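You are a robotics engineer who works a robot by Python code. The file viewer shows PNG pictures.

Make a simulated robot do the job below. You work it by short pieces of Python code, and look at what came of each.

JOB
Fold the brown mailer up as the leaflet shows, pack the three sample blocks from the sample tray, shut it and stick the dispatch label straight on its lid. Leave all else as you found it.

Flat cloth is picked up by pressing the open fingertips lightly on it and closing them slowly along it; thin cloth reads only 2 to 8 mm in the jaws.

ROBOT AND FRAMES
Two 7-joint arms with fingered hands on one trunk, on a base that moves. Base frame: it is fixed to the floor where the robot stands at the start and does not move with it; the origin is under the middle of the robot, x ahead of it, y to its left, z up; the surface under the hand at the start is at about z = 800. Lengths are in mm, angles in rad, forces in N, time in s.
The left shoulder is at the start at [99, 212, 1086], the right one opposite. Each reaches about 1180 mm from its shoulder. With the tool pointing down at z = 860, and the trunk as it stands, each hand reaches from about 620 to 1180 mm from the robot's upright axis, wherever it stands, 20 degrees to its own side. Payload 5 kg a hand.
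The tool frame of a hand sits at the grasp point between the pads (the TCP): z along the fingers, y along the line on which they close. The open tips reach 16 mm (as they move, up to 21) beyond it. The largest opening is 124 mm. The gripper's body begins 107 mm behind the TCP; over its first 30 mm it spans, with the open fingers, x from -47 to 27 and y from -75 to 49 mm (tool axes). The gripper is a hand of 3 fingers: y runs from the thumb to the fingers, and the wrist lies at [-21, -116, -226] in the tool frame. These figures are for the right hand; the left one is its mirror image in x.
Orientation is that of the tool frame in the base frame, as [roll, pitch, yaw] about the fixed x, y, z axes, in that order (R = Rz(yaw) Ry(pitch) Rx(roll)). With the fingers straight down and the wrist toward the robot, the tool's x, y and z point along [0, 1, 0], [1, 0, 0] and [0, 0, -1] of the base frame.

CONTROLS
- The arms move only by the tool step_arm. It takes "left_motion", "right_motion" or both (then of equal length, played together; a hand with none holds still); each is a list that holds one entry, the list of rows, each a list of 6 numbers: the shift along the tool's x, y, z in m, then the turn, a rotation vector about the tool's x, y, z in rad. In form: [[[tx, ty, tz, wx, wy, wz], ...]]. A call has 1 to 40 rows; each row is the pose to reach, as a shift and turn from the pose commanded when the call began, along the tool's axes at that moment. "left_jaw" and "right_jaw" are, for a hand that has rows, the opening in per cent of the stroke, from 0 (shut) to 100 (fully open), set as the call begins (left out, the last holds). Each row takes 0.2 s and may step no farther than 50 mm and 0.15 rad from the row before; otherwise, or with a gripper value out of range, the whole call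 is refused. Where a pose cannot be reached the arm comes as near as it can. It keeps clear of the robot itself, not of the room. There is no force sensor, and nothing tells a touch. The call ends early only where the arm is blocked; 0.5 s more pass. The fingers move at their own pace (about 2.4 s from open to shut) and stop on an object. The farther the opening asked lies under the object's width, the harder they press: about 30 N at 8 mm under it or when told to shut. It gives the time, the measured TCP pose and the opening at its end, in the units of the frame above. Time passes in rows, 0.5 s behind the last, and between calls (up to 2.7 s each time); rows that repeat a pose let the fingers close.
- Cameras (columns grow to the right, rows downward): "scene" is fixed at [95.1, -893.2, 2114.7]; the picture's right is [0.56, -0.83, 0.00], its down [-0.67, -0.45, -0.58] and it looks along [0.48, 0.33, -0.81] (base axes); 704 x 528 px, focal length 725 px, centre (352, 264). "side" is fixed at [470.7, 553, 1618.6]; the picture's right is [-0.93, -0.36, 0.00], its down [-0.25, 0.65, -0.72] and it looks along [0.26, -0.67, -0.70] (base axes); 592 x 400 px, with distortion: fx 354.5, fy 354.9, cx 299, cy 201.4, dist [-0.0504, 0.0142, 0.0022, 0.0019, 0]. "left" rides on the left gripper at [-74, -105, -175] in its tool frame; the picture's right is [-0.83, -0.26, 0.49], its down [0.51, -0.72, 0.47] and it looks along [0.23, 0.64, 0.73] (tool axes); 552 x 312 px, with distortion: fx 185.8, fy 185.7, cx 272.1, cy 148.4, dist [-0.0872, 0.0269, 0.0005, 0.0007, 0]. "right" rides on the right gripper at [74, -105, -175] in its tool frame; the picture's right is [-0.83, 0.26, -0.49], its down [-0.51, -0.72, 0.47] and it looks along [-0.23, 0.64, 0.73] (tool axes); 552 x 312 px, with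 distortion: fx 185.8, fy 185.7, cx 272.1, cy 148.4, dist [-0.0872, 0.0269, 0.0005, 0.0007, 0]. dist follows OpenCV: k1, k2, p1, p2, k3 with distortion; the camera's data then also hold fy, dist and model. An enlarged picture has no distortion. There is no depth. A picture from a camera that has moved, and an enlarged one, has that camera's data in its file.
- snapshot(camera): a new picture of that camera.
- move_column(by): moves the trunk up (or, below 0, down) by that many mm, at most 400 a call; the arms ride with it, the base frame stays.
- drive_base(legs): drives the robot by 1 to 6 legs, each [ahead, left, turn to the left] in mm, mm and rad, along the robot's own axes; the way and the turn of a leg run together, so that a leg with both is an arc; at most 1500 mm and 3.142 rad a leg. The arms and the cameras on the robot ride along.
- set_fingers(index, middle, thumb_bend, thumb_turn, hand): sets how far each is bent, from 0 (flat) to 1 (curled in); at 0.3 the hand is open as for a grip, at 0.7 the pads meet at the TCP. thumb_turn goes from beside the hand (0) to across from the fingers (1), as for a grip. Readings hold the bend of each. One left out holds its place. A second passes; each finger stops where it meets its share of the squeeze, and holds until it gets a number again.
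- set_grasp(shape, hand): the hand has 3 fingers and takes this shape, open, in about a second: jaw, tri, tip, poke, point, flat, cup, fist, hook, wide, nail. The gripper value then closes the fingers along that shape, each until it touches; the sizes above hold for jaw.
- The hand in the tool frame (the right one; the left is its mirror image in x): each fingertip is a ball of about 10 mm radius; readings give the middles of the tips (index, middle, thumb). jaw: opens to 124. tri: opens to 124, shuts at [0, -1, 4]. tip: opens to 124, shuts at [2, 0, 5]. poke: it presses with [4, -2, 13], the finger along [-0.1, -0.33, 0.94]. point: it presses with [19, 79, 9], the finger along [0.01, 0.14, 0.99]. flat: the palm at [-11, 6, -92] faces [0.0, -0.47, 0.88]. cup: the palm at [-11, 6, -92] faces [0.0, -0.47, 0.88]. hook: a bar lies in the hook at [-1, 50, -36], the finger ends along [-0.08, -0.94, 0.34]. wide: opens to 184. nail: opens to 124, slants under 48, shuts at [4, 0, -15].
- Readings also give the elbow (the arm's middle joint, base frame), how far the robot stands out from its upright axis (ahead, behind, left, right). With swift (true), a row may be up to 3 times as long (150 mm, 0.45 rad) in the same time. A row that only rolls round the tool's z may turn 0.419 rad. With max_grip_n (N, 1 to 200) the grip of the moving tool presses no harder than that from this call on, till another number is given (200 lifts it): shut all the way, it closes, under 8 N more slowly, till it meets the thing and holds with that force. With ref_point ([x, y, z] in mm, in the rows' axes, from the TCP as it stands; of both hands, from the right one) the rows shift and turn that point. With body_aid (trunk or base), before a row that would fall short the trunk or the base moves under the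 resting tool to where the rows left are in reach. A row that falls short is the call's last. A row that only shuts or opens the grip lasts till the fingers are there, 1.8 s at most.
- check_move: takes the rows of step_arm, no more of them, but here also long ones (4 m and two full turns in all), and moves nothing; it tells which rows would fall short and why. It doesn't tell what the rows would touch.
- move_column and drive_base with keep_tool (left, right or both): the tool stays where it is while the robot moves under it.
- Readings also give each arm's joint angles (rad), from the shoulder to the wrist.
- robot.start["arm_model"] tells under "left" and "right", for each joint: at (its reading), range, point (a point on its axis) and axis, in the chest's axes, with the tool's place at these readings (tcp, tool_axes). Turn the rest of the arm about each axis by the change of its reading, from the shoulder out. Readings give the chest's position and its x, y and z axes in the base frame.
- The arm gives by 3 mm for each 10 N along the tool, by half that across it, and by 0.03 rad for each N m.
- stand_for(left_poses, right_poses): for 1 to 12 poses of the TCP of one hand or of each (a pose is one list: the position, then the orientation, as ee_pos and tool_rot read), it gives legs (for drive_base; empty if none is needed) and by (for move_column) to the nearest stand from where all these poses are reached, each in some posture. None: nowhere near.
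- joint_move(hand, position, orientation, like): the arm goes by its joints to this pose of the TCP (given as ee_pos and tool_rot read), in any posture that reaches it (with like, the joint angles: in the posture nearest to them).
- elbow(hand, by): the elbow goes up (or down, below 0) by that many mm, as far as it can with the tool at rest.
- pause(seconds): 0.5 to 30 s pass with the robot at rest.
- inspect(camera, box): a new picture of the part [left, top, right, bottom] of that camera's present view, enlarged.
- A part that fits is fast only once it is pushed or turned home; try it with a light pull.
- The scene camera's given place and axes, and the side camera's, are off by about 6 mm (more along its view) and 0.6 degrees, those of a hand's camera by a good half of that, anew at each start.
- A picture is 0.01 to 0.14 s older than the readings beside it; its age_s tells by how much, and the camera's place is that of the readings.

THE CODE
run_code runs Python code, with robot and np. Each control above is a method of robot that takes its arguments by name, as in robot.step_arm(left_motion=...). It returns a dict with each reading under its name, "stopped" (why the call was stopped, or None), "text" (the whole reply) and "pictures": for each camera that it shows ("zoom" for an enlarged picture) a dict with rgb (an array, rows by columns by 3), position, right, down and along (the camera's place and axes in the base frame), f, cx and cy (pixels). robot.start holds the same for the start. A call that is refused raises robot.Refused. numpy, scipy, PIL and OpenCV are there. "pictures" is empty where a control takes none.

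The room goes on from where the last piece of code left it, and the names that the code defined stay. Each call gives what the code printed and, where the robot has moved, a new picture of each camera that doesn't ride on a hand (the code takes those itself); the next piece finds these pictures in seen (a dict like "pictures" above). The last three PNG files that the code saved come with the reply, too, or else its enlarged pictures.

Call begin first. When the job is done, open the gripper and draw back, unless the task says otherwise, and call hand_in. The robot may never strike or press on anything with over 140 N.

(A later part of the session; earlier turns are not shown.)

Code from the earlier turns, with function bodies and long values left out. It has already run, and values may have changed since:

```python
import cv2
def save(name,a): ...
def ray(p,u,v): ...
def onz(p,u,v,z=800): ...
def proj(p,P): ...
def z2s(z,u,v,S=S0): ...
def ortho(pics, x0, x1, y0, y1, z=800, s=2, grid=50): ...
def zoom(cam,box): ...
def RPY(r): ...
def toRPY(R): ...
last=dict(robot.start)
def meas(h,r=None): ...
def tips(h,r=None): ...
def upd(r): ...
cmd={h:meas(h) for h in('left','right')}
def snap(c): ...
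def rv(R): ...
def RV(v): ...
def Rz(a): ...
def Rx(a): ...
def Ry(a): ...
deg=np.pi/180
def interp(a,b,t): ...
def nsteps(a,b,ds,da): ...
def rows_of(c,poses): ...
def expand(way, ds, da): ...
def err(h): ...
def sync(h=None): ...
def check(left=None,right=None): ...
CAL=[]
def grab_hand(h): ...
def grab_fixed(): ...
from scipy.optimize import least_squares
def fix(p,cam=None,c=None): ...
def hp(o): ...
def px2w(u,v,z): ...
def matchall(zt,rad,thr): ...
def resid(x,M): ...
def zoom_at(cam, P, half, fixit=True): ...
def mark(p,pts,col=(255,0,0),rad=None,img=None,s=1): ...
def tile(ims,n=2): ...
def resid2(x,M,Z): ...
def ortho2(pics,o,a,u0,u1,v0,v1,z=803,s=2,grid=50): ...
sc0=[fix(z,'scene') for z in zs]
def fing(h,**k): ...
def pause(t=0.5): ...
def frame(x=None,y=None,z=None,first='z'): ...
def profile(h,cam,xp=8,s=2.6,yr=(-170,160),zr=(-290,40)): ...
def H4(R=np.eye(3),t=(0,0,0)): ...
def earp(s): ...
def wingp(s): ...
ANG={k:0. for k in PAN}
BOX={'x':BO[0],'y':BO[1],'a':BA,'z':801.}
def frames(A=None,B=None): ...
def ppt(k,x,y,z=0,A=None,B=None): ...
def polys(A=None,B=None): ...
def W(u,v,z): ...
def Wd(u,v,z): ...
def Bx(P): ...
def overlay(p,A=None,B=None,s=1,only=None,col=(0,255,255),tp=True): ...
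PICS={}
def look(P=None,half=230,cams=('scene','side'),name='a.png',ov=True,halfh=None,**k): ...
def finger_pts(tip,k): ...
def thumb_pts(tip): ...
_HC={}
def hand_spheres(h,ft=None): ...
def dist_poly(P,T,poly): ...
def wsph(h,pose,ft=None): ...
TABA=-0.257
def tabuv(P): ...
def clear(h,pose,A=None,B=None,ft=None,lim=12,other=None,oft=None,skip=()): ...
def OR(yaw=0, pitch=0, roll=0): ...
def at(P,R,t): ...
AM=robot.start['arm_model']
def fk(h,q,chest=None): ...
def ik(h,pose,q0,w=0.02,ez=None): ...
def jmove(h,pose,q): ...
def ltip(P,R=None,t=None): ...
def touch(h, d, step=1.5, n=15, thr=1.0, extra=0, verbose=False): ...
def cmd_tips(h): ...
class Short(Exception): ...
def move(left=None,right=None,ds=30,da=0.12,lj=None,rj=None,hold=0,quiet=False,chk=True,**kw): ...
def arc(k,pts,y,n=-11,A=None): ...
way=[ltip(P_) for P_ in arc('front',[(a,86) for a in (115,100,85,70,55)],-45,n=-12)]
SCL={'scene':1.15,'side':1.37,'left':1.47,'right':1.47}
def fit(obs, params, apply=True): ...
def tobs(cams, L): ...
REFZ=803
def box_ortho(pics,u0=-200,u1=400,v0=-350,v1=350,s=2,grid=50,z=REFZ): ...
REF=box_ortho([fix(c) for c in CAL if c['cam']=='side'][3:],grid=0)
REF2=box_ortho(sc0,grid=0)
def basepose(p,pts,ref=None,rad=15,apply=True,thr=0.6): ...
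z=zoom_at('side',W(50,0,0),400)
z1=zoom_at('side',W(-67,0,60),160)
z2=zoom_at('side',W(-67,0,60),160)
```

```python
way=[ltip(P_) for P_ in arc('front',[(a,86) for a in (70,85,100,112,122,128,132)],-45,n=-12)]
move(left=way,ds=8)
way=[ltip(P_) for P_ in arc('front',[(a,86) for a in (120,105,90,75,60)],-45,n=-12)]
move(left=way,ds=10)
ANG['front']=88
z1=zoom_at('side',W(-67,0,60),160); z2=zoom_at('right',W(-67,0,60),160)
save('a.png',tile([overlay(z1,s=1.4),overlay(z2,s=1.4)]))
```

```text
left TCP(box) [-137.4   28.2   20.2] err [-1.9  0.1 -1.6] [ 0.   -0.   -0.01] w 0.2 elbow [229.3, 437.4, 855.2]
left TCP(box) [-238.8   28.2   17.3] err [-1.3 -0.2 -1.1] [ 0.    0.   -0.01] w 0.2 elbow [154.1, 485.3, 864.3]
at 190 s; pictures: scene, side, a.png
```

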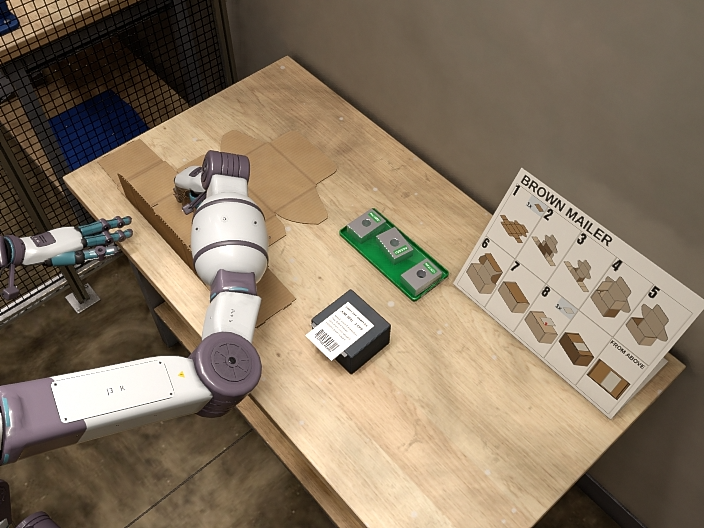

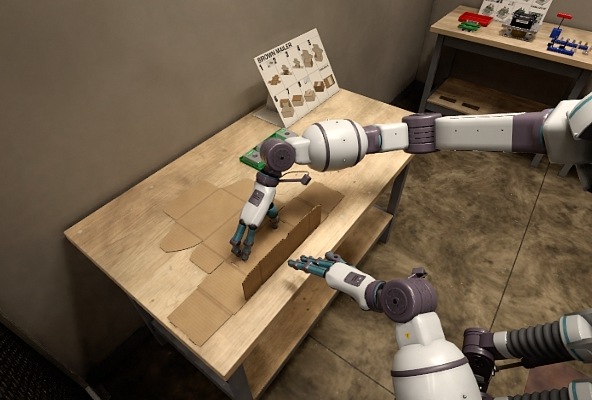

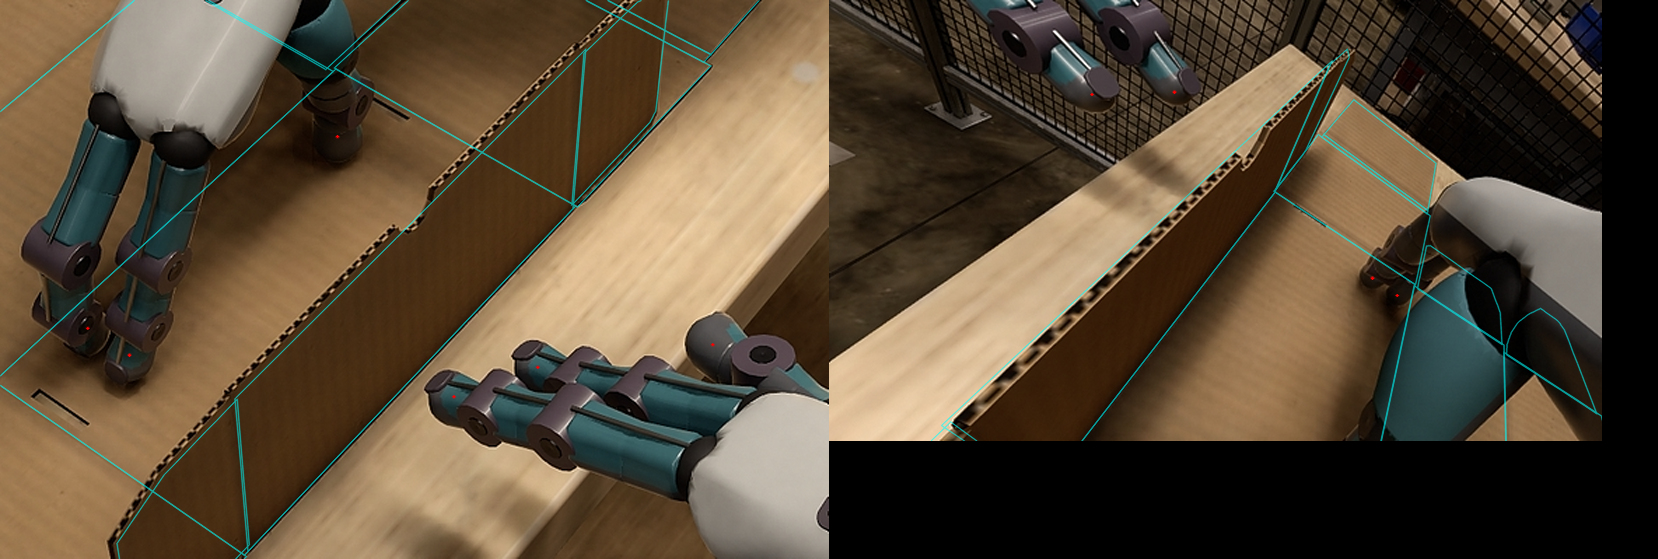

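```python
ANG['front']=89.5
def chest_at(dx=0,dy=0,hd=0,tr=170):
    t=tr/170; p=np.array([82.7+(51.1-82.7)*t,0,1098+162.3*t]); a=0.631+(0.457-0.631)*t
    return np.array([dx,dy,0])+Rz(hd)@p, Rz(hd)@Ry(a)
def ik2(h,pose,ch=None,q0=None):
    lo,hi=np.array(AM[h]['range']).T; mid=(lo+hi)/2; half=(hi-lo)/2
    q0=np.array(last[h+'_joint angles']) if q0 is None else q0
    def f(q):
        p,R,pts=fk(h,q,ch); return np.concatenate([(p-pose[0])/5,rv(R@pose[1].T)*60,0.3*((q-mid)/half)**3,[max(0,940-pts[3][2])/100]])
    s=least_squares(f,np.clip(q0,lo+.03,hi-.03),bounds=(lo+.02,hi-.02),max_nfev=40); q=s.x; p,R,pts=fk(h,q,ch)
    return q,np.linalg.norm(p-pose[0])+300*np.linalg.norm(rv(R@pose[1].T)),pts
def rep(h,pose,ch=None,q0=None,name=''):
    q,e,pts=ik2(h,pose,ch,q0); print(f'{name:8s}',h[0],'e%.0f'%e,q,'elb',Bx(pts[3]).round(),'wr',Bx(pts[5]).round()); return q
TL=[15,128,-21]
for nm,ch in (('now',chest_at()),('low',chest_at(tr=30)),('fwd',chest_at(110,-10,-0.12,tr=130))):
    print(nm)
    rep('left',at(W(150-70,85,14),OR(-90,30),TL),ch,name='spat')
    rep('left',at(W(90-70,85,85),OR(-100,20),TL),ch,name='90')
    rep('left',at(W(18-70,85,70),OR(-100,20),TL),ch,name='133')
    rep('right',(W(-67-70,0,160),OR(0)),ch,name='pinch')
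    rep('right',(W(25-70,0,17),OR(90,0,-0)),ch,name='hold')
    rep('right',at(W(90-70,-160,50),OR(95,10),[-15,128,-21]),ch,name='earBR')
```

```text
now
spat     l e71 [ 1.6   0.21 -1.12  0.16  2.21 -1.62 -2.07] elb [-341.  206.  267.] wr [ 31. 376.  97.]
90       l e10 [ 1.73  0.2  -1.3   0.16  2.18 -1.81 -2.08] elb [-321.  206.  319.] wr [ 70. 375. 197.]
133      l e0 [ 1.53  0.51 -1.09  0.81  2.07 -1.68 -1.81] elb [-426.  325.  258.] wr [  6. 378. 179.]
pinch    r e0 [ 2.09  0.47 -1.79  2.08  0.92 -1.6   1.94] elb [-152. -444.  473.] wr [-253.  -21.  385.]
hold     r e0 [ 1.45  0.58 -1.17  1.6   1.36 -1.04 -0.45] elb [-220. -513.  233.] wr [ -24. -116.  243.]
earBR    r e0 [ 1.11  0.89 -0.71  1.5   1.78 -1.2  -1.16] elb [-323. -672.  216.] wr [  50. -434.  209.]
low
spat     l e0 [ 1.79  0.25 -0.74  0.3   1.89 -1.79 -1.85] elb [-316.  239.  166.] wr [ 86. 398.  69.]
90       l e0 [ 1.87  0.47 -1.11  0.77  2.15 -1.77 -1.68] elb [-362.  326.  200.] wr [ 78. 378. 194.]
133      l e0 [ 1.76  0.66 -1.09  1.12  2.19 -1.66 -1.57] elb [-437.  388.  172.] wr [  6. 378. 179.]
pinch    r e0 [ 2.44  0.49 -1.69  2.14  1.17 -1.67  1.91] elb [-143. -448.  429.] wr [-253.  -21.  385.]
hold     r e0 [ 1.77  0.65 -1.19  1.76  1.46 -1.13 -0.29] elb [-171. -528.  172.] wr [ -24. -116.  243.]
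earBR    r e0 [ 1.4   1.04 -0.74  1.69  1.88 -1.23 -0.97] elb [-294. -706.  149.] wr [  50. -434.  209.]
fwd
spat     l e0 [ 1.28  0.64 -0.75  0.97  2.09 -1.56 -1.71] elb [-347.  351.  150.] wr [ 86. 398.  69.]
90       l e0 [ 1.51  0.85 -1.11  1.24  2.22 -1.52 -1.65] elb [-360.  420.  246.] wr [ 78. 378. 194.]
133      l e0 [ 1.47  1.   -1.19  1.46  2.29 -1.4  -1.66] elb [-421.  459.  263.] wr [  6. 378. 179.]
pinch    r e0 [ 2.3   0.28 -1.83  2.27  1.07 -1.64  2.17] elb [ -66. -403.  509.] wr [-253.  -21.  386.]
hold     r e0 [ 1.53  0.56 -1.28  1.89  1.26 -1.06 -0.21] elb [-135. -543.  205.] wr [ -24. -116.  243.]
earBR    r e0 [ 1.14  0.98 -0.79  1.82  1.77 -1.13 -1.  ] elb [-284. -725.  196.] wr [  50. -434.  209.]
at 190 s; pictures: none, as the robot has not moved
```

```python
move(right=(W(35,0,40),cmd['right'][1]),ds=10)
move(right=[(W(35,0,170),cmd['right'][1]),(W(-20,-60,200),OR(40))])
move(left=[at(W(-130,120,90),OR(-15,10),TL),at(W(-80,200,170),OR(-45,0),TL),at(W(-40,200,230),OR(-60,0),TL)])
r=upd(robot.drive_base(legs=[[110,-10,-0.12]])); print(r['stopped'],r['robot x, y, heading'])
r=upd(robot.move_column(by=-40)); print(r['stopped'],r['chest position']); sync()
print(Bx(tips('left')),Bx(tips('right')),Bx(last['left_elbow']))
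look(W(0,0,100),330,cams=('scene','side','left','right'),halfh=250)
```

```text
right TCP(box) [35.2 -0.1 41.5] err [ 0.1 -0.2  1.5] [ 0. -0.  0.] w 114.8 elbow [449.5, -415.8, 1037.7]
right TCP(box) [-18.9 -59.7 200.5] err [ 1.1 -0.   0.5] [ 0.   -0.01 -0.01] w 115.6 elbow [426.5, -497.6, 1098.5]
left TCP(box) [-115.6  303.1  208.3] err [ 1.3 -0.6 -0.7] [ 0.    0.01 -0.  ] w 0.2 elbow [350.1, 563.1, 1079.0]
None [109.6, -15.3, -0.119]
None [167.8, -23.0, 1215.9]
[[ 76.69 124.97 194.09]
 [111.05 122.07 191.54]
 [ 26.16 153.85 225.82]] [[ 155.34  -88.73  158.33]
 [ 167.6  -108.07  157.1 ]
 [  38.75 -173.4   159.18]] [-369.9   398.84  194.7 ]
at 202 s; pictures: scene, side, a.png
```

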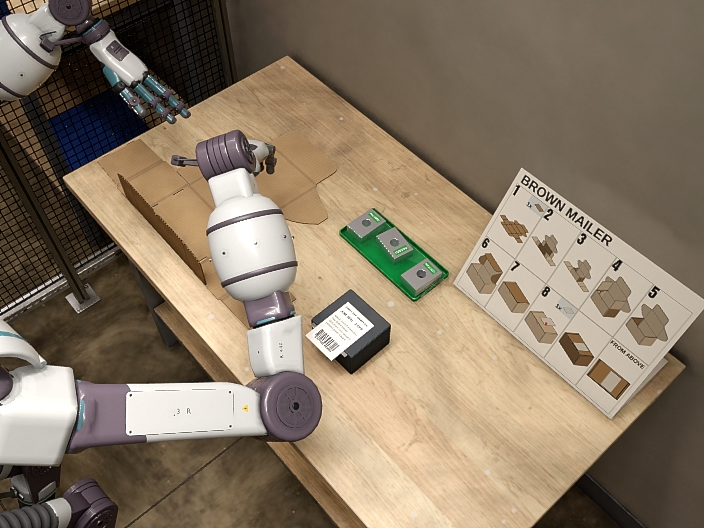

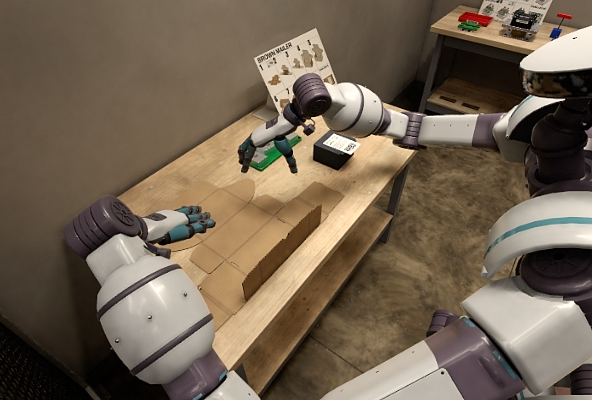

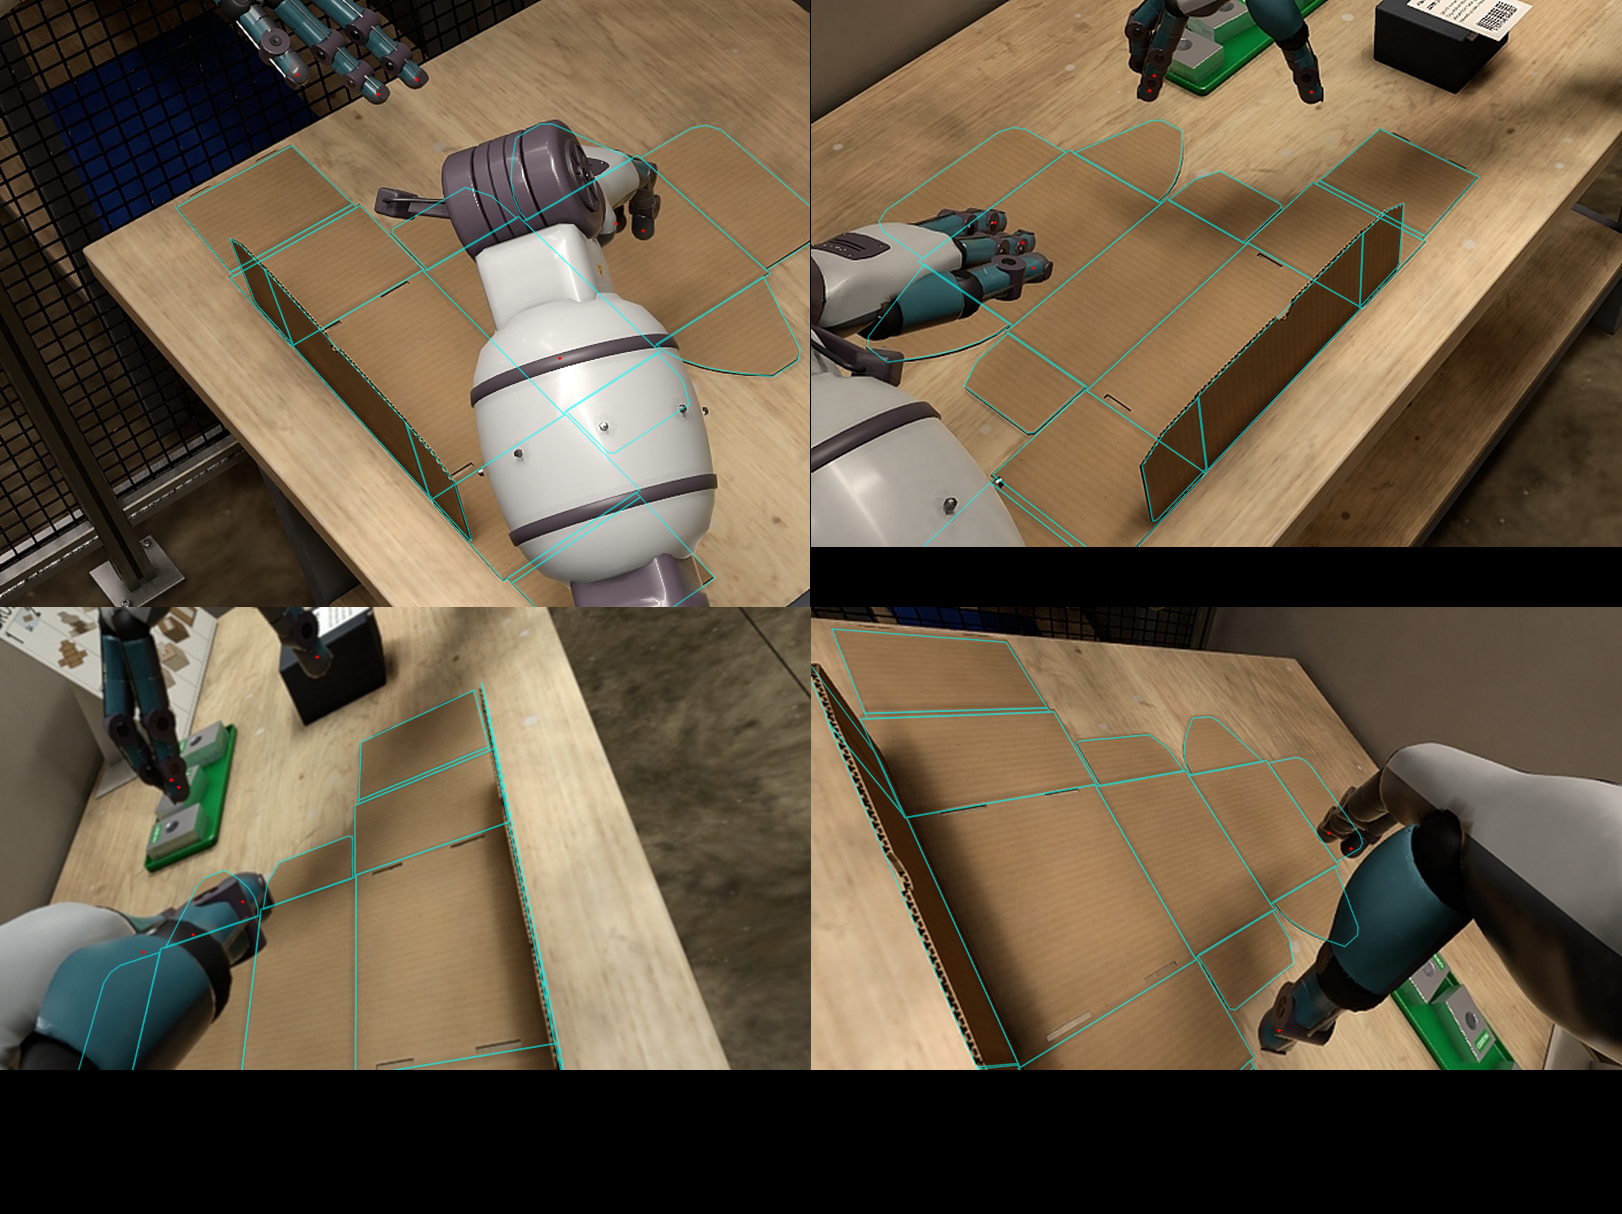

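```python
Rp=OR(0,-8)
move(right=[(W(-60,-20,170),Rp),(W(-66,4,140),Rp)],rj=45)
move(right=[(W(-66,4,68),Rp)],ds=15)
print(Bx(tips('right')))
move(right=cmd['right'],rj=0,max_grip_n=14,hold=8)
print(Bx(tips('right')),last['right_bend'])
look(W(-60,0,70),200,cams=('scene','side','left','right'),halfh=150)
```

```text
right TCP(box) [-65.7   6.7 138.7] err [ 1.1  2.5 -1.3] [-0.01  0.    0.  ] w 55.1 elbow [587.6, -411.0, 1077.0]
right TCP(box) [-65.8   6.3  65.3] err [ 0.9  2.1 -2.7] [-0.01  0.    0.  ] w 55.1 elbow [585.2, -422.2, 1084.6]
[[ -29.82   15.11   54.6 ]
 [ -29.01   -7.49   55.04]
 [-103.66    6.11   67.23]]
right TCP(box) [-65.8   6.3  65.7] err [ 0.9  2.1 -2.3] [-0.01  0.    0.  ] w 1.5 elbow [585.9, -425.4, 1085.8]
[[-60.03  16.18  60.7 ]
 [-60.89  -8.63  59.67]
 [-79.09   6.42  64.23]] [0.71, 0.71, 0.68, 1.0]
at 212 s; pictures: scene, side, a.png
```

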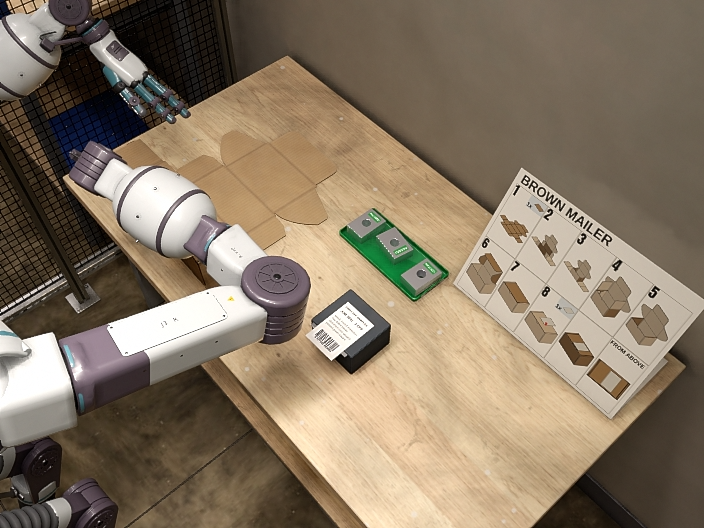

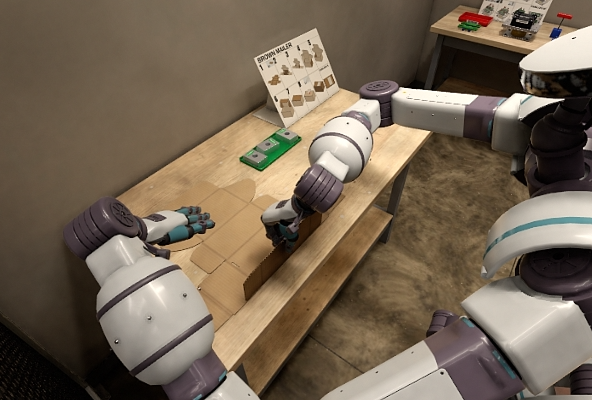

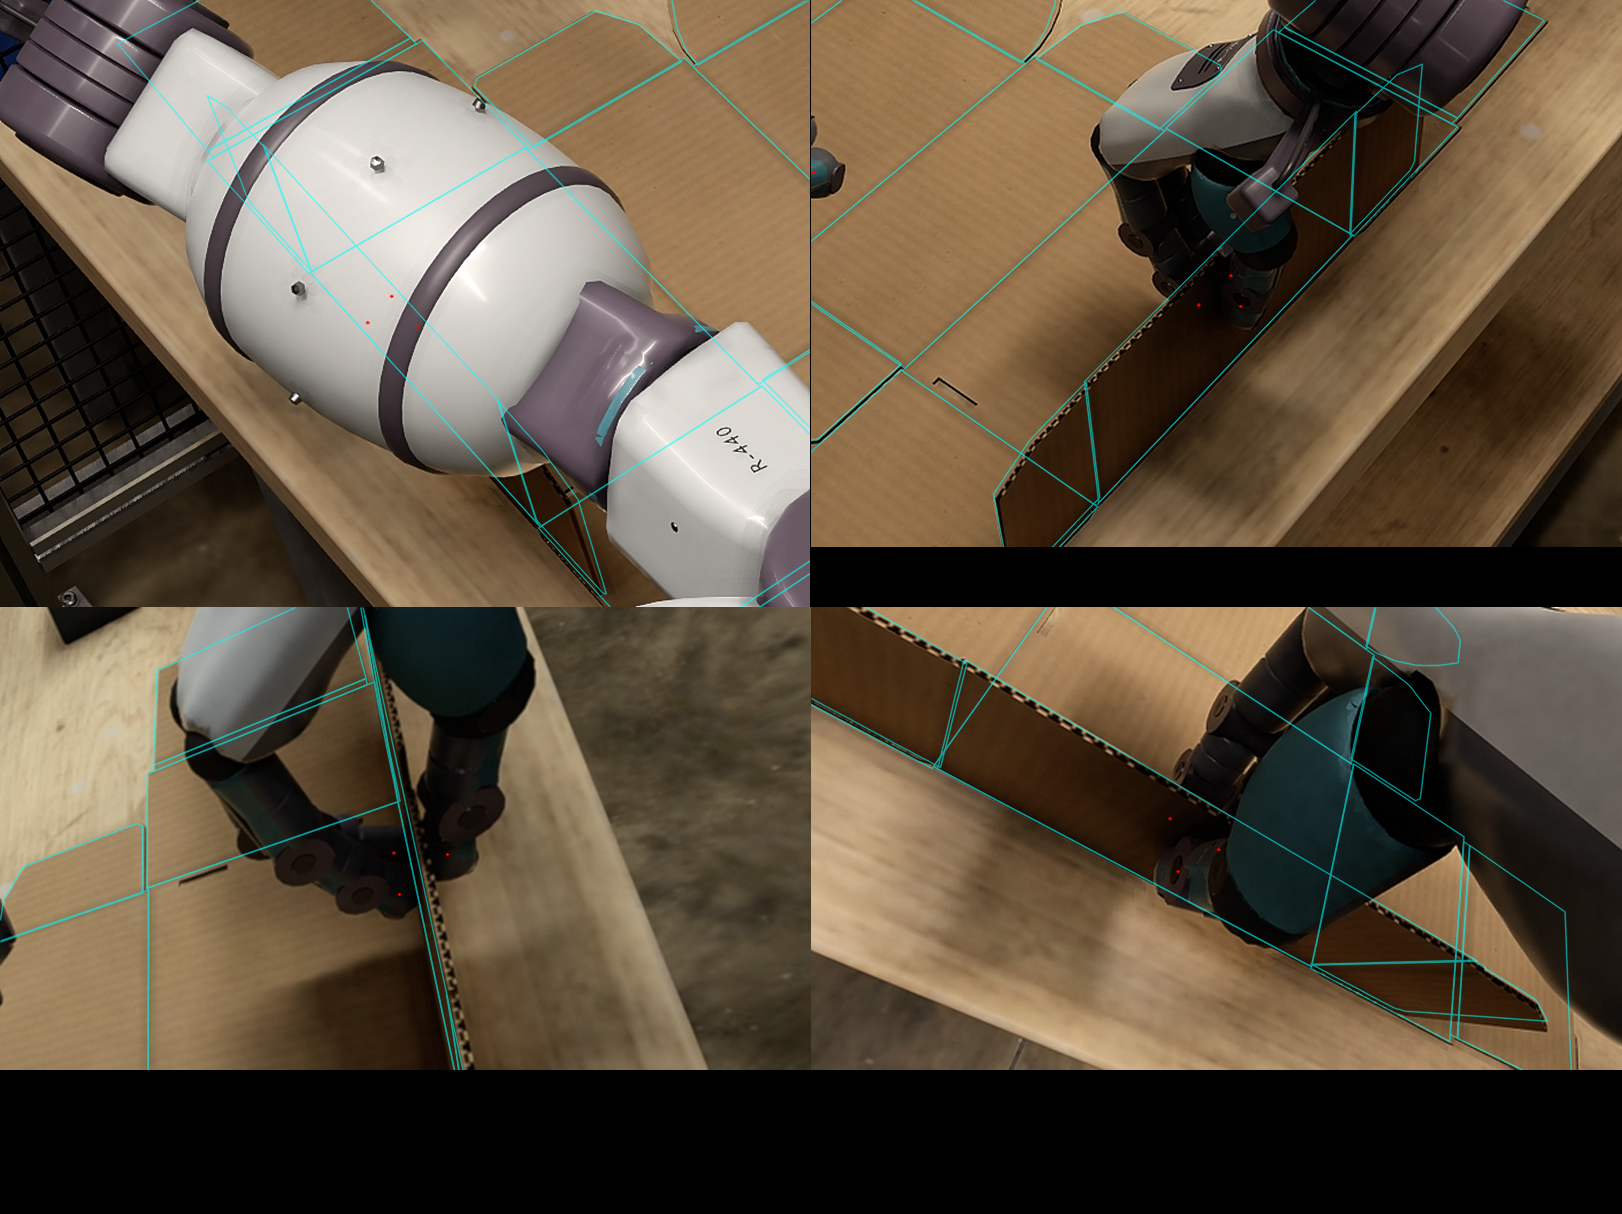

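```python
pin0=(cmd['right'][0].copy(),cmd['right'][1])
move(right=[(pin0[0]+Wd(0,0,10),Rp),(pin0[0]+Wd(-45,0,90),Rp)],ds=10)
print(last['right_joint angles'])
Bl={'x':BOX['x']+Wd(-48,0,0)[0],'y':BOX['y']+Wd(-48,0,0)[1],'z':801+75,'pitch':11.5*deg}
look(W(40,0,60),330,cams=('scene','side','left','right'),halfh=250,B=Bl)
```

```text
right TCP(box) [-110.6    5.9  155.8] err [ 0.9  1.7 -2.2] [-0.  0.  0.] w 1.4 elbow [605.8, -416.4, 1198.6]
[2.068, 0.342, -1.58, 2.15, 1.077, -1.761, 1.922]
at 215 s; pictures: scene, side, a.png
```

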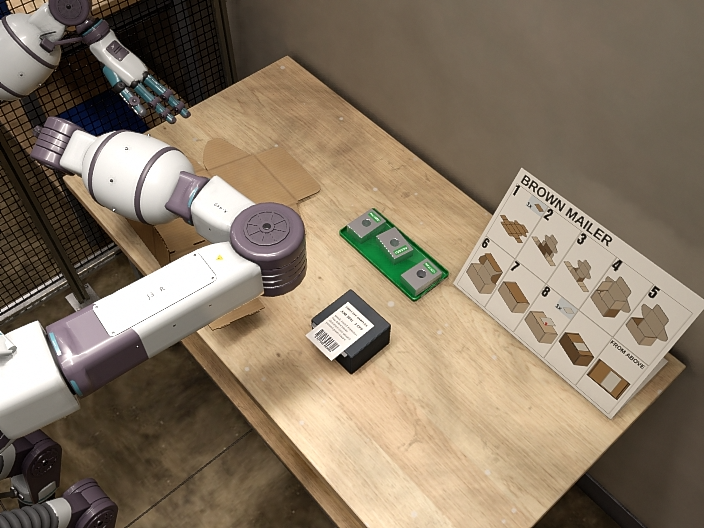

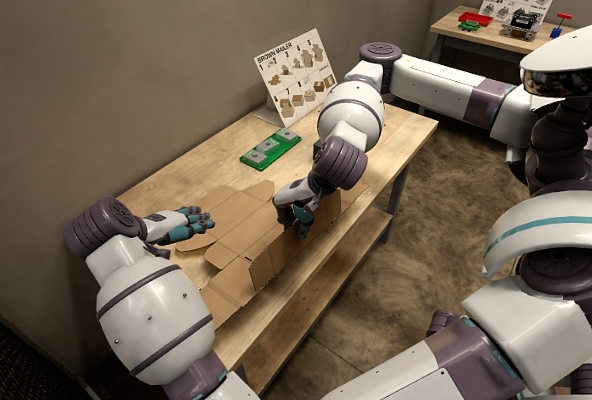

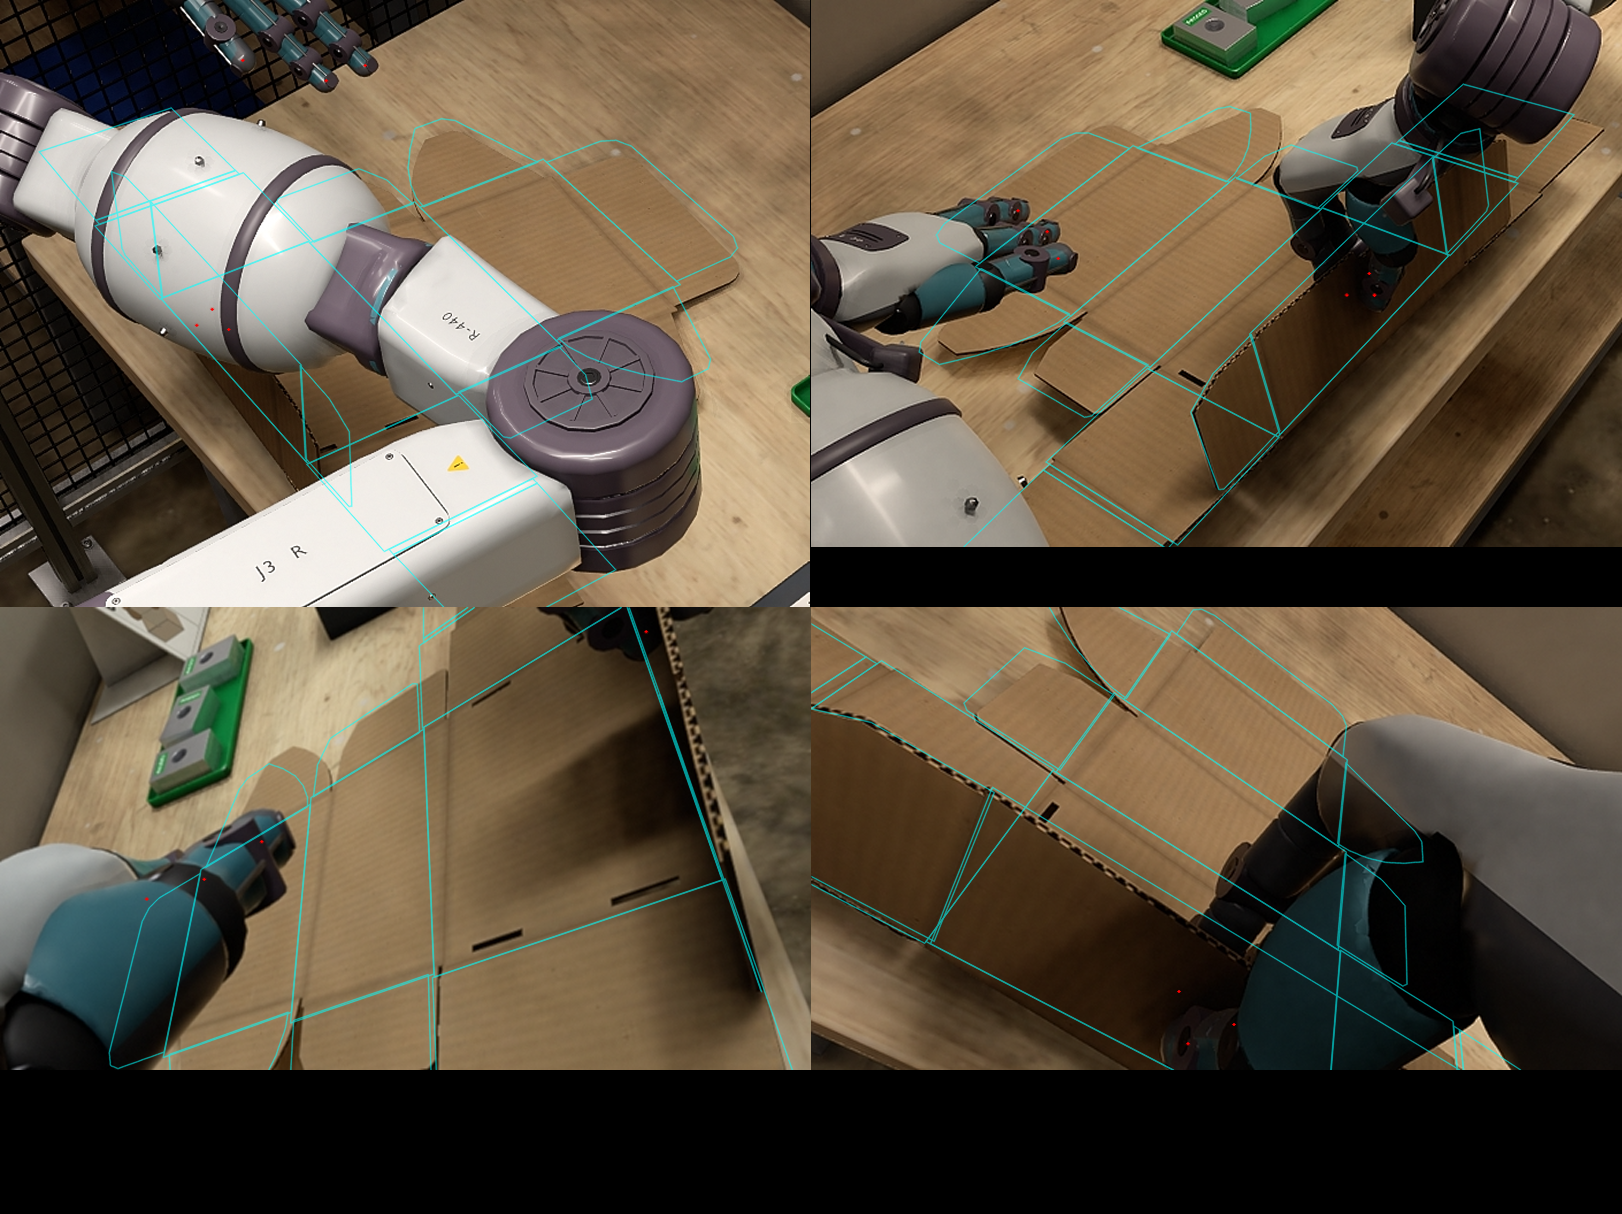

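```python
C4=('scene','side','left','right')
BOX0=dict(BOX); BOX.update(Bl); BOX['roll']=0.
ob=tobs(C4,[('lid',130,-98,674,308),('eBL',62,46,1037,378),('wL',94,8,940,343),('eFL',63,35,1193,412),('eFL',61,-46,1219,489),
 ('base',35,102,497,941),('base',-35,102,645,891),('base',35,-102,490,694),('eBL',62,46,976,716),('wR',94,-8,1282,118),('lid',130,98,540,160)])
fit(ob,['x','y','z','a','pitch','roll','back','lid','front'])
for k,x_,y_ in (('back',85,90),('eBL',63,0),('eBL',63,-35),('wL',94,0),('wL',40,50),('tuck',80,0),('oL',100,-68),('iL',100,-60)): print(k,Bx(ppt(k,x_,y_)))
print(tabuv(W(0,0,0)))
```

```text
{'x': 723.13, 'y': 6.803, 'z': 879.828, 'a': -0.343, 'pitch': 0.145, 'roll': 0.046, 'back': -1.195, 'lid': -5.497, 'front': 87.619} res [  0.   -1.7  33.9  17.1   2.2  -2.2   0.9  -0.8  -4.6  -0.   -5.4  -2.9  -0.2   2.9   0.8   1.6  -1.9 -19.8  -4.5  -0.1   7.7   3.9]
back [150.72  89.99  60.14]
eBL [118.69 167.87  69.14]
eBL [153.21 167.91  63.35]
wL [231.92 191.24  44.91]
wL [183.27 137.03  55.41]
tuck [370.7    1.22  -1.33]
oL [ 68.67 207.78  79.42]
iL [ 61.48 317.67  85.57]
[[-54.9    0.88]]
at 215 s; pictures: none, as the robot has not moved
```

```python
ob[1]=(ob[1][0],'eBL',63,-35,ob[1][4],ob[1][5])
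fit(ob,['x','y','z','a','pitch','roll','back','lid','front'])
for k,x_,y_ in (('back',85,90),('eBL',63,0),('eBL',63,-35),('wL',94,0),('wL',40,50),('tuck',80,0),('oL',100,-68),('iL',100,-60)): print(k,Bx(ppt(k,x_,y_)))
print(tabuv(W(0,0,0)),last['left_fingertips'])
for yaw,pit,roll in ((-90,30,0),(-90,33,0),(-90,33,20),(-85,33,0)):
    for v in (215,170,130,80):
        ps=at(W(160,v,14),OR(yaw,pit,roll),TL); print(yaw,pit,roll,v,clear('left',ps), Bx(ps[0]+ps[1]@[21,-116,-226]))
```

```text
{'x': 720.279, 'y': 3.535, 'z': 876.059, 'a': -0.34, 'pitch': 0.222, 'roll': 0.024, 'back': -3.929, 'lid': 15.253, 'front': 85.609} res [ 1.4 -6.4 -3.8 -1.9 10.   4.6  1.4 -1.9 -0.4 -0.8  0.7 -1.2  2.1  0.7  3.4  2.  -2.6 -3.9 -1.   1.3  7.9  1.9]
back [147.28  90.11  39.11]
eBL [116.08 168.04  50.4 ]
eBL [149.61 168.1   40.38]
wL [230.04 190.81  34.77]
wL [179.77 137.06  34.7 ]
tuck [373.98  -0.83  26.75]
oL [ 67.44 207.94  66.01]
iL [ 60.22 317.91  70.37]
[[-56.82  -3.01]] [[-16.0, 114.8, -26.0], [14.5, 130.9, -23.6], [-51.3, 68.3, -57.4]]
-90 30 0 215 TABLE:thumb2:-2 [166.   528.81  69.54]
-90 30 0 170 TABLE:thumb1:-6 [166.   483.81  69.54]
-90 30 0 130 eBL:middle2:4 wL:middle3:12 TABLE:thumb1:-6 [166.   443.81  69.54]
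-90 30 0 80 back:middle2:1 eBL:middle1:-6 lid:middle3:2 wL:middle2:2 TABLE:thumb1:-6 [166.   393.81  69.54]
-90 33 0 215 TABLE:thumb2:-9 [166.   531.29  53.04]
-90 33 0 170 TABLE:thumb1:-13 [166.   486.29  53.04]
-90 33 0 130 eBL:middle3:5 wL:middle3:12 TABLE:thumb1:-13 [166.   446.29  53.04]
-90 33 0 80 back:middle2:2 eBL:middle1:-3 lid:middle3:3 wL:middle2:3 TABLE:thumb1:-13 [166.   396.29  53.04]
-90 33 20 215 TABLE:thumb2:-13 [152.29 531.29  52.73]
-90 33 20 170 TABLE:thumb1:-18 [152.29 486.29  52.73]
-90 33 20 130 eBL:middle2:5 TABLE:thumb1:-19 [152.29 446.29  52.73]
-90 33 20 80 back:middle2:3 eBL:middle1:-2 lid:middle3:4 wL:middle2:5 TABLE:thumb1:-19 [152.29 396.29  52.73]
-85 33 0 215 TABLE:thumb2:-9 [138.41 530.61  53.04]
-85 33 0 170 TABLE:thumb1:-13 [138.41 485.61  53.04]
-85 33 0 130 eBL:middle2:5 wL:middle3:12 TABLE:thumb1:-13 [138.41 445.61  53.04]
-85 33 0 80 back:middle2:3 eBL:middle1:-2 lid:middle3:4 wL:middle2:5 TABLE:thumb1:-13 [138.41 395.61  53.04]
at 215 s; pictures: none, as the robot has not moved
```

```python
def thumb_pts(tip):
    tip=np.array(tip,float); B=np.array([12,-35,-118.]); d=tip-B; n=np.linalg.norm(d); e=d/n
    w=np.clip((tip[0]-20)/25,0,1); out=(1-w)*np.array([0,-1,0.3])+w*np.array([1,-0.3,-0.1]); out-=e*(e@out); out/=np.linalg.norm(out)
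    bul=np.sqrt(max(0,131**2-n*n))*0.42
    return np.array([B,B+d*0.45+out*bul*0.95,B+d*0.82+out*bul*0.75,tip])
_HC.clear()
p_,R_=cmd['right']
tg=(p_+Rz(TABA)@[-8,-25,5],Rz(0.27)@R_)
move(right=[tg],ds=10,da=0.04)
BOX.update(a=BOX['a']+0.25); ANG.update(back=0,lid=0,front=88); BOX.update(pitch=0.21,roll=0.01)
d=meas('right')[0]-ppt('front',66,-6); BOX['x']+=d[0];BOX['y']+=d[1];BOX['z']+=d[2]
look(W(60,0,60),330,cams=('scene','side','left','right'),halfh=250)
```

```text
right TCP(box) [-56.7 -23.7 161.9] err [ 0.4  0.1 -1.1] [-0.01  0.   -0.  ] w 0.8 elbow [582.9, -463.0, 1203.2]
at 217 s; pictures: scene, side, a.png
```

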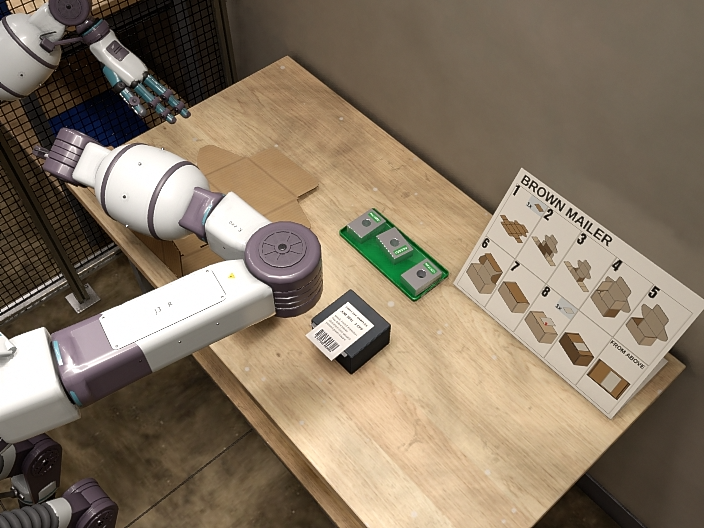

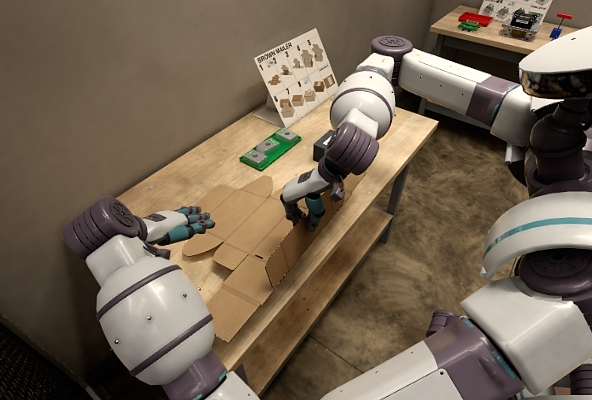

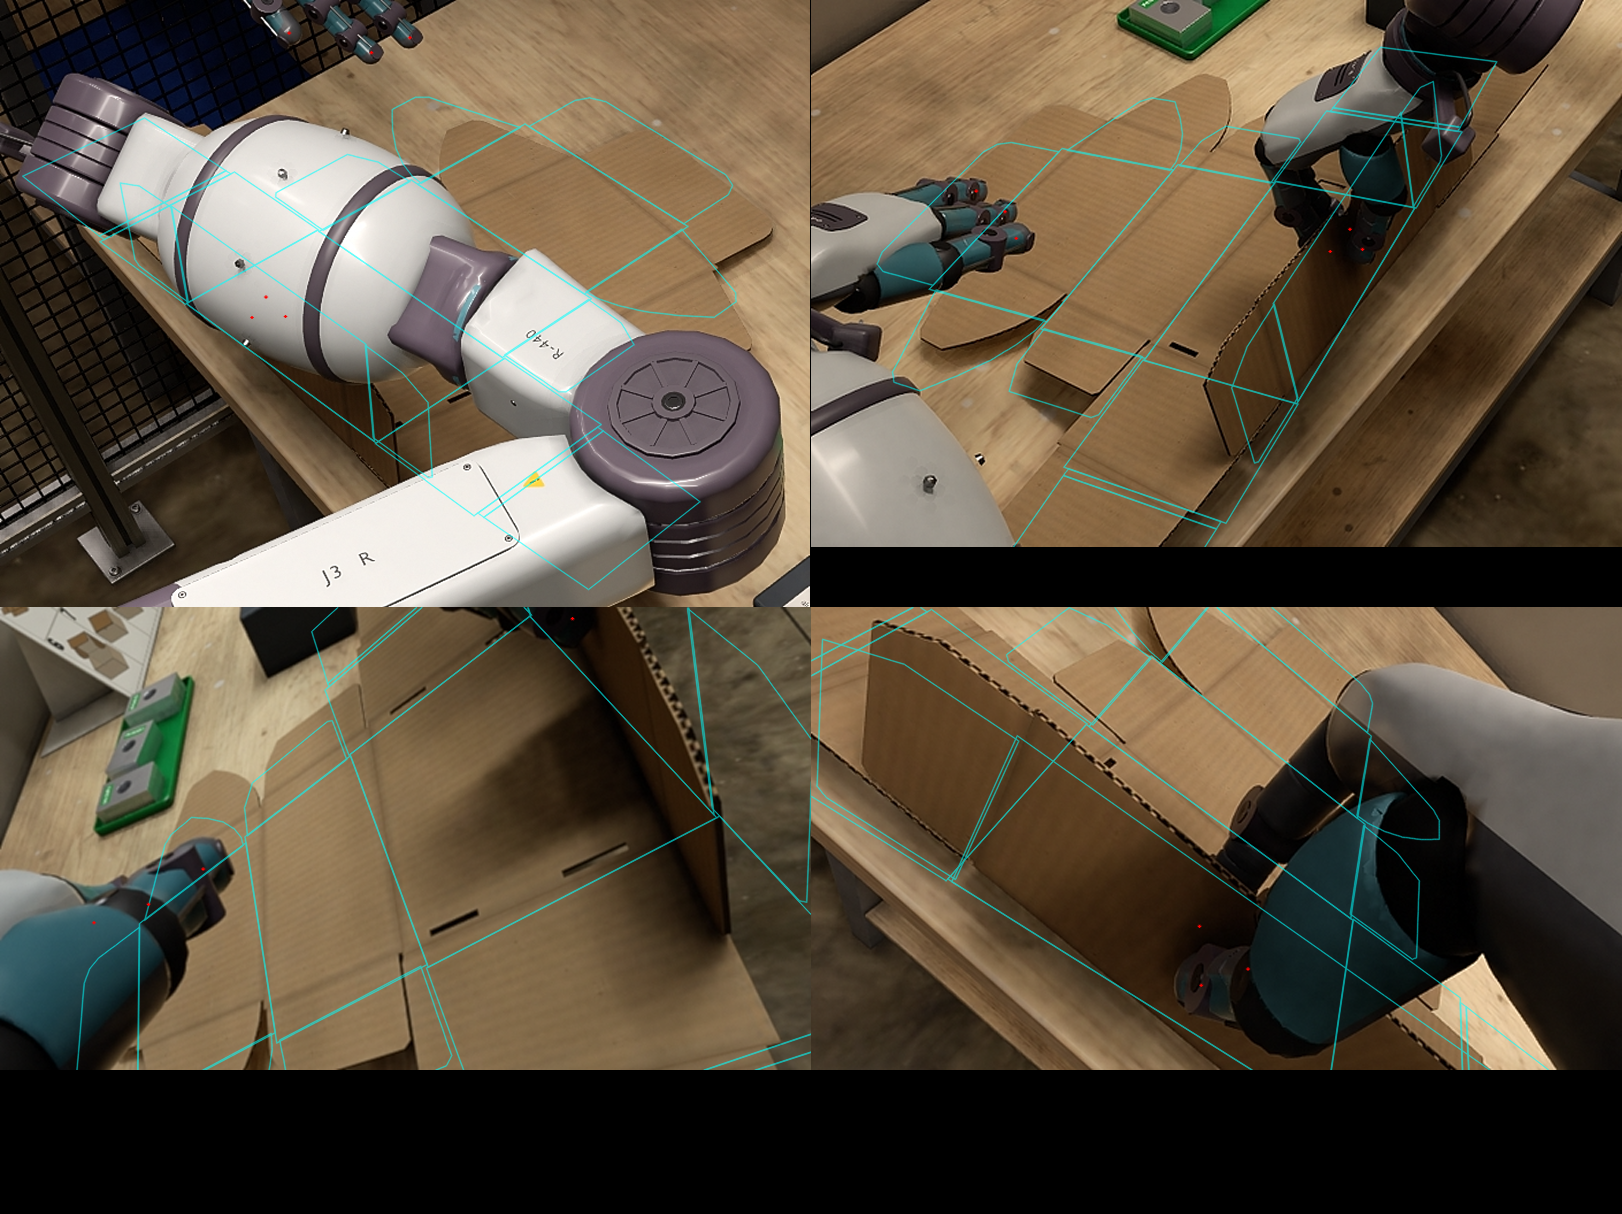

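```python
ob=tobs(C4,[('eBL',63,-35,1024,362),('eBL',62,46,1100,394),('wL',94,8,942,349),('wL',94,-20,921,342),('eFL',63,35,1205,384),('eFL',61,-46,1229,456),('base',35,102,1184,349),
('base',35,102,454,922),('base',-35,102,596,859),('base',35,-102,408,700),('eBL',62,46,410,1046),('eBL',62,46,1054,679),('eFL',63,35,874,620),('eFL',62,-46,862,766),('tuck',73,-87,772,232),('lid',130,-98,714,266)])
fit(ob,['x','y','z','a','pitch','roll','back','lid','front'])
for k,x_,y_ in (('back',85,90),('eBL',63,0),('eBL',63,-35),('wL',94,0),('wL',40,50),('tuck',80,0),('oL',100,-68),('iL',100,-60)): print(k,Bx(ppt(k,x_,y_)))
print(tabuv(W(0,0,0)))
TL=np.array([15,129,-22.])
for yaw,pit,roll in ((-100,28,0),(-100,26,-10),(-103,28,-15)):
    for v in (195,150,120,92):
        ps=at(W(158+(v-92)*0.1,v,14),OR(yaw,pit,roll),TL); wr=ps[0]+ps[1]@[21,-116,-226]; print(yaw,pit,roll,v,clear('left',ps), Bx(wr),tabuv(wr))
    rep('left',ps)
```

```text
{'x': 707.288, 'y': -20.393, 'z': 882.832, 'a': -0.242, 'pitch': 0.255, 'roll': -0.053, 'back': 1.652, 'lid': 1.236, 'front': 85.429} res [-1.2 -0.7 -4.2  0.4  0.6  1.5  0.3 -1.6 -1.2 -0.9  2.6 -1.8  0.2  0.3  1.8  0.1  0.5  0.2 -0.1 -0.2 -0.5  0.4 -2.2 -0.3 -1.  -0.7  0.4  1.9  0.4 -1.   3.4
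  2. ]
back [146.46  90.    42.22]
eBL [113.25 167.84  45.61]
eBL [147.36 167.9   37.76]
wL [226.28 191.06  19.76]
wL [178.05 137.    32.71]
tuck [370.81   0.72   0.09]
oL [ 63.01 207.71  54.98]
iL [ 53.79 317.55  51.34]
[[-63.31 -29.45]]
-100 28 0 195 TABLE:index3:1 [228.4  501.31  79.1 ] [[157.42 475.29]]
-100 28 0 150 eBL:middle3:10 TABLE:index3:1 [223.9  456.31  79.1 ] [[153.6  430.23]]
-100 28 0 120 eBL:middle2:4 wL:middle2:7 TABLE:index3:1 [220.9  426.31  79.1 ] [[151.06 400.18]]
-100 28 0 92 back:middle3:6 eBL:index1:-3 lid:middle3:9 wL:middle2:0 TABLE:index3:1 [218.1  398.31  79.1 ] [[148.69 372.14]]
         l e0 [ 1.45  0.57 -0.88  0.8   2.09 -1.68 -1.81] elb [-213.  355.  172.] wr [218. 398.  79.]
-100 26 -10 195 TABLE:middle3:6 [240.87 496.61  87.76] [[169.96 470.78]]
-100 26 -10 150 eBL:middle3:10 TABLE:middle3:6 [236.37 451.61  87.76] [[166.15 425.72]]
-100 26 -10 120 eBL:index2:-0 wL:middle2:5 TABLE:middle3:6 [233.37 421.61  87.76] [[163.6  395.68]]
-100 26 -10 92 back:middle3:5 eBL:index1:-8 lid:middle3:8 wL:middle2:-3 TABLE:middle3:6 [230.57 393.61  87.76] [[161.23 367.64]]
         l e0 [ 1.51  0.56 -1.    0.76  2.13 -1.73 -1.68] elb [-199.  353.  189.] wr [231. 393.  87.]
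-103 28 -15 195 TABLE:middle3:6 [260.57 494.    75.33] [[189.69 468.47]]
-103 28 -15 150 eBL:index3:9 TABLE:palm:6 [256.07 449.    75.33] [[185.88 423.41]]
-103 28 -15 120 eBL:index2:-1 wL:middle2:3 TABLE:palm:6 [253.07 419.    75.33] [[183.34 393.37]]
-103 28 -15 92 back:middle3:6 eBL:index1:-7 lid:middle3:8 wL:middle1:-5 TABLE:palm:6 [250.27 391.    75.33] [[180.97 365.33]]
         l e0 [ 1.56  0.48 -1.05  0.58  2.14 -1.85 -1.7 ] elb [-169.  322.  199.] wr [250. 390.  75.]
at 217 s; pictures: none, as the robot has not moved
```

```python
move(right=(cmd['right'][0]+[0,0,20],cmd['right'][1]),ds=10)
BOX['z']+=17;BOX['pitch']+=0.045
RS=OR(-100,28,-4)
move(left=[at(W(120,200,200),OR(-80,10,0),TL),at(W(168,205,110),RS,TL)])
print(Bx(tips('left')),clear('left',at(W(166,205,16),RS,TL)),clear('left',at(W(166,205,50),RS,TL)))
move(left=[at(W(164,205,17),RS,TL)],ds=15)
print(Bx(tips('left')),last['left_joint angles'])
look(W(150,130,30),200,cams=C4,halfh=150)
```

```text
right TCP(box) [-52.2   9.1 181.9] err [ 0.3  0.9 -1.1] [-0.01  0.   -0.  ] w 0.9 elbow [585.0, -461.5, 1215.8]
left TCP(box) [167.4 311.7  29.8] err [ 1.8  0.7 -1.5] [-0. -0.  0.] w 0.2 elbow [622.0, 364.1, 1027.3]
[[141.22 225.71 107.45]
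 [168.89 205.25 110.82]
 [116.6  286.69 115.76]] TABLE:index3:5 
Traceback (most recent call last):
  File "code36", line 7, in <module>
    move(left=[at(W(164,205,17),RS,TL)],ds=15)
    ~~~~^^^^^^^^^^^^^^^^^^^^^^^^^^^^^^^^^^^^^^
  File "code22", line 19, in move
    if 'every row is in reach' not in t.split('\n')[0] or 'fall short' in t: raise Short(f'of {len(idx)}: '+t[:500])
                                                                             ^^^^^^^^^^^^^^^^^^^^^^^^^^^^^^^^^^^^^^^
Short: of 7: left hand would fall short: row 6, 7 (row 6: joint 6 at its end (1 is at the shoulder); short by 15.0 mm and 0.0 rad; the last pose is in reach with the trunk moved by -50.0 mm; with body_aid the robot looks for a place from which the rows are in reach)
left fingertips at the last pose, as now bent (base frame): [[894.0, 166.0, 815.0], [916.0, 139.0, 819.0], [885.0, 231.0, 824.0]]
at 220 s; pictures: scene, side
```

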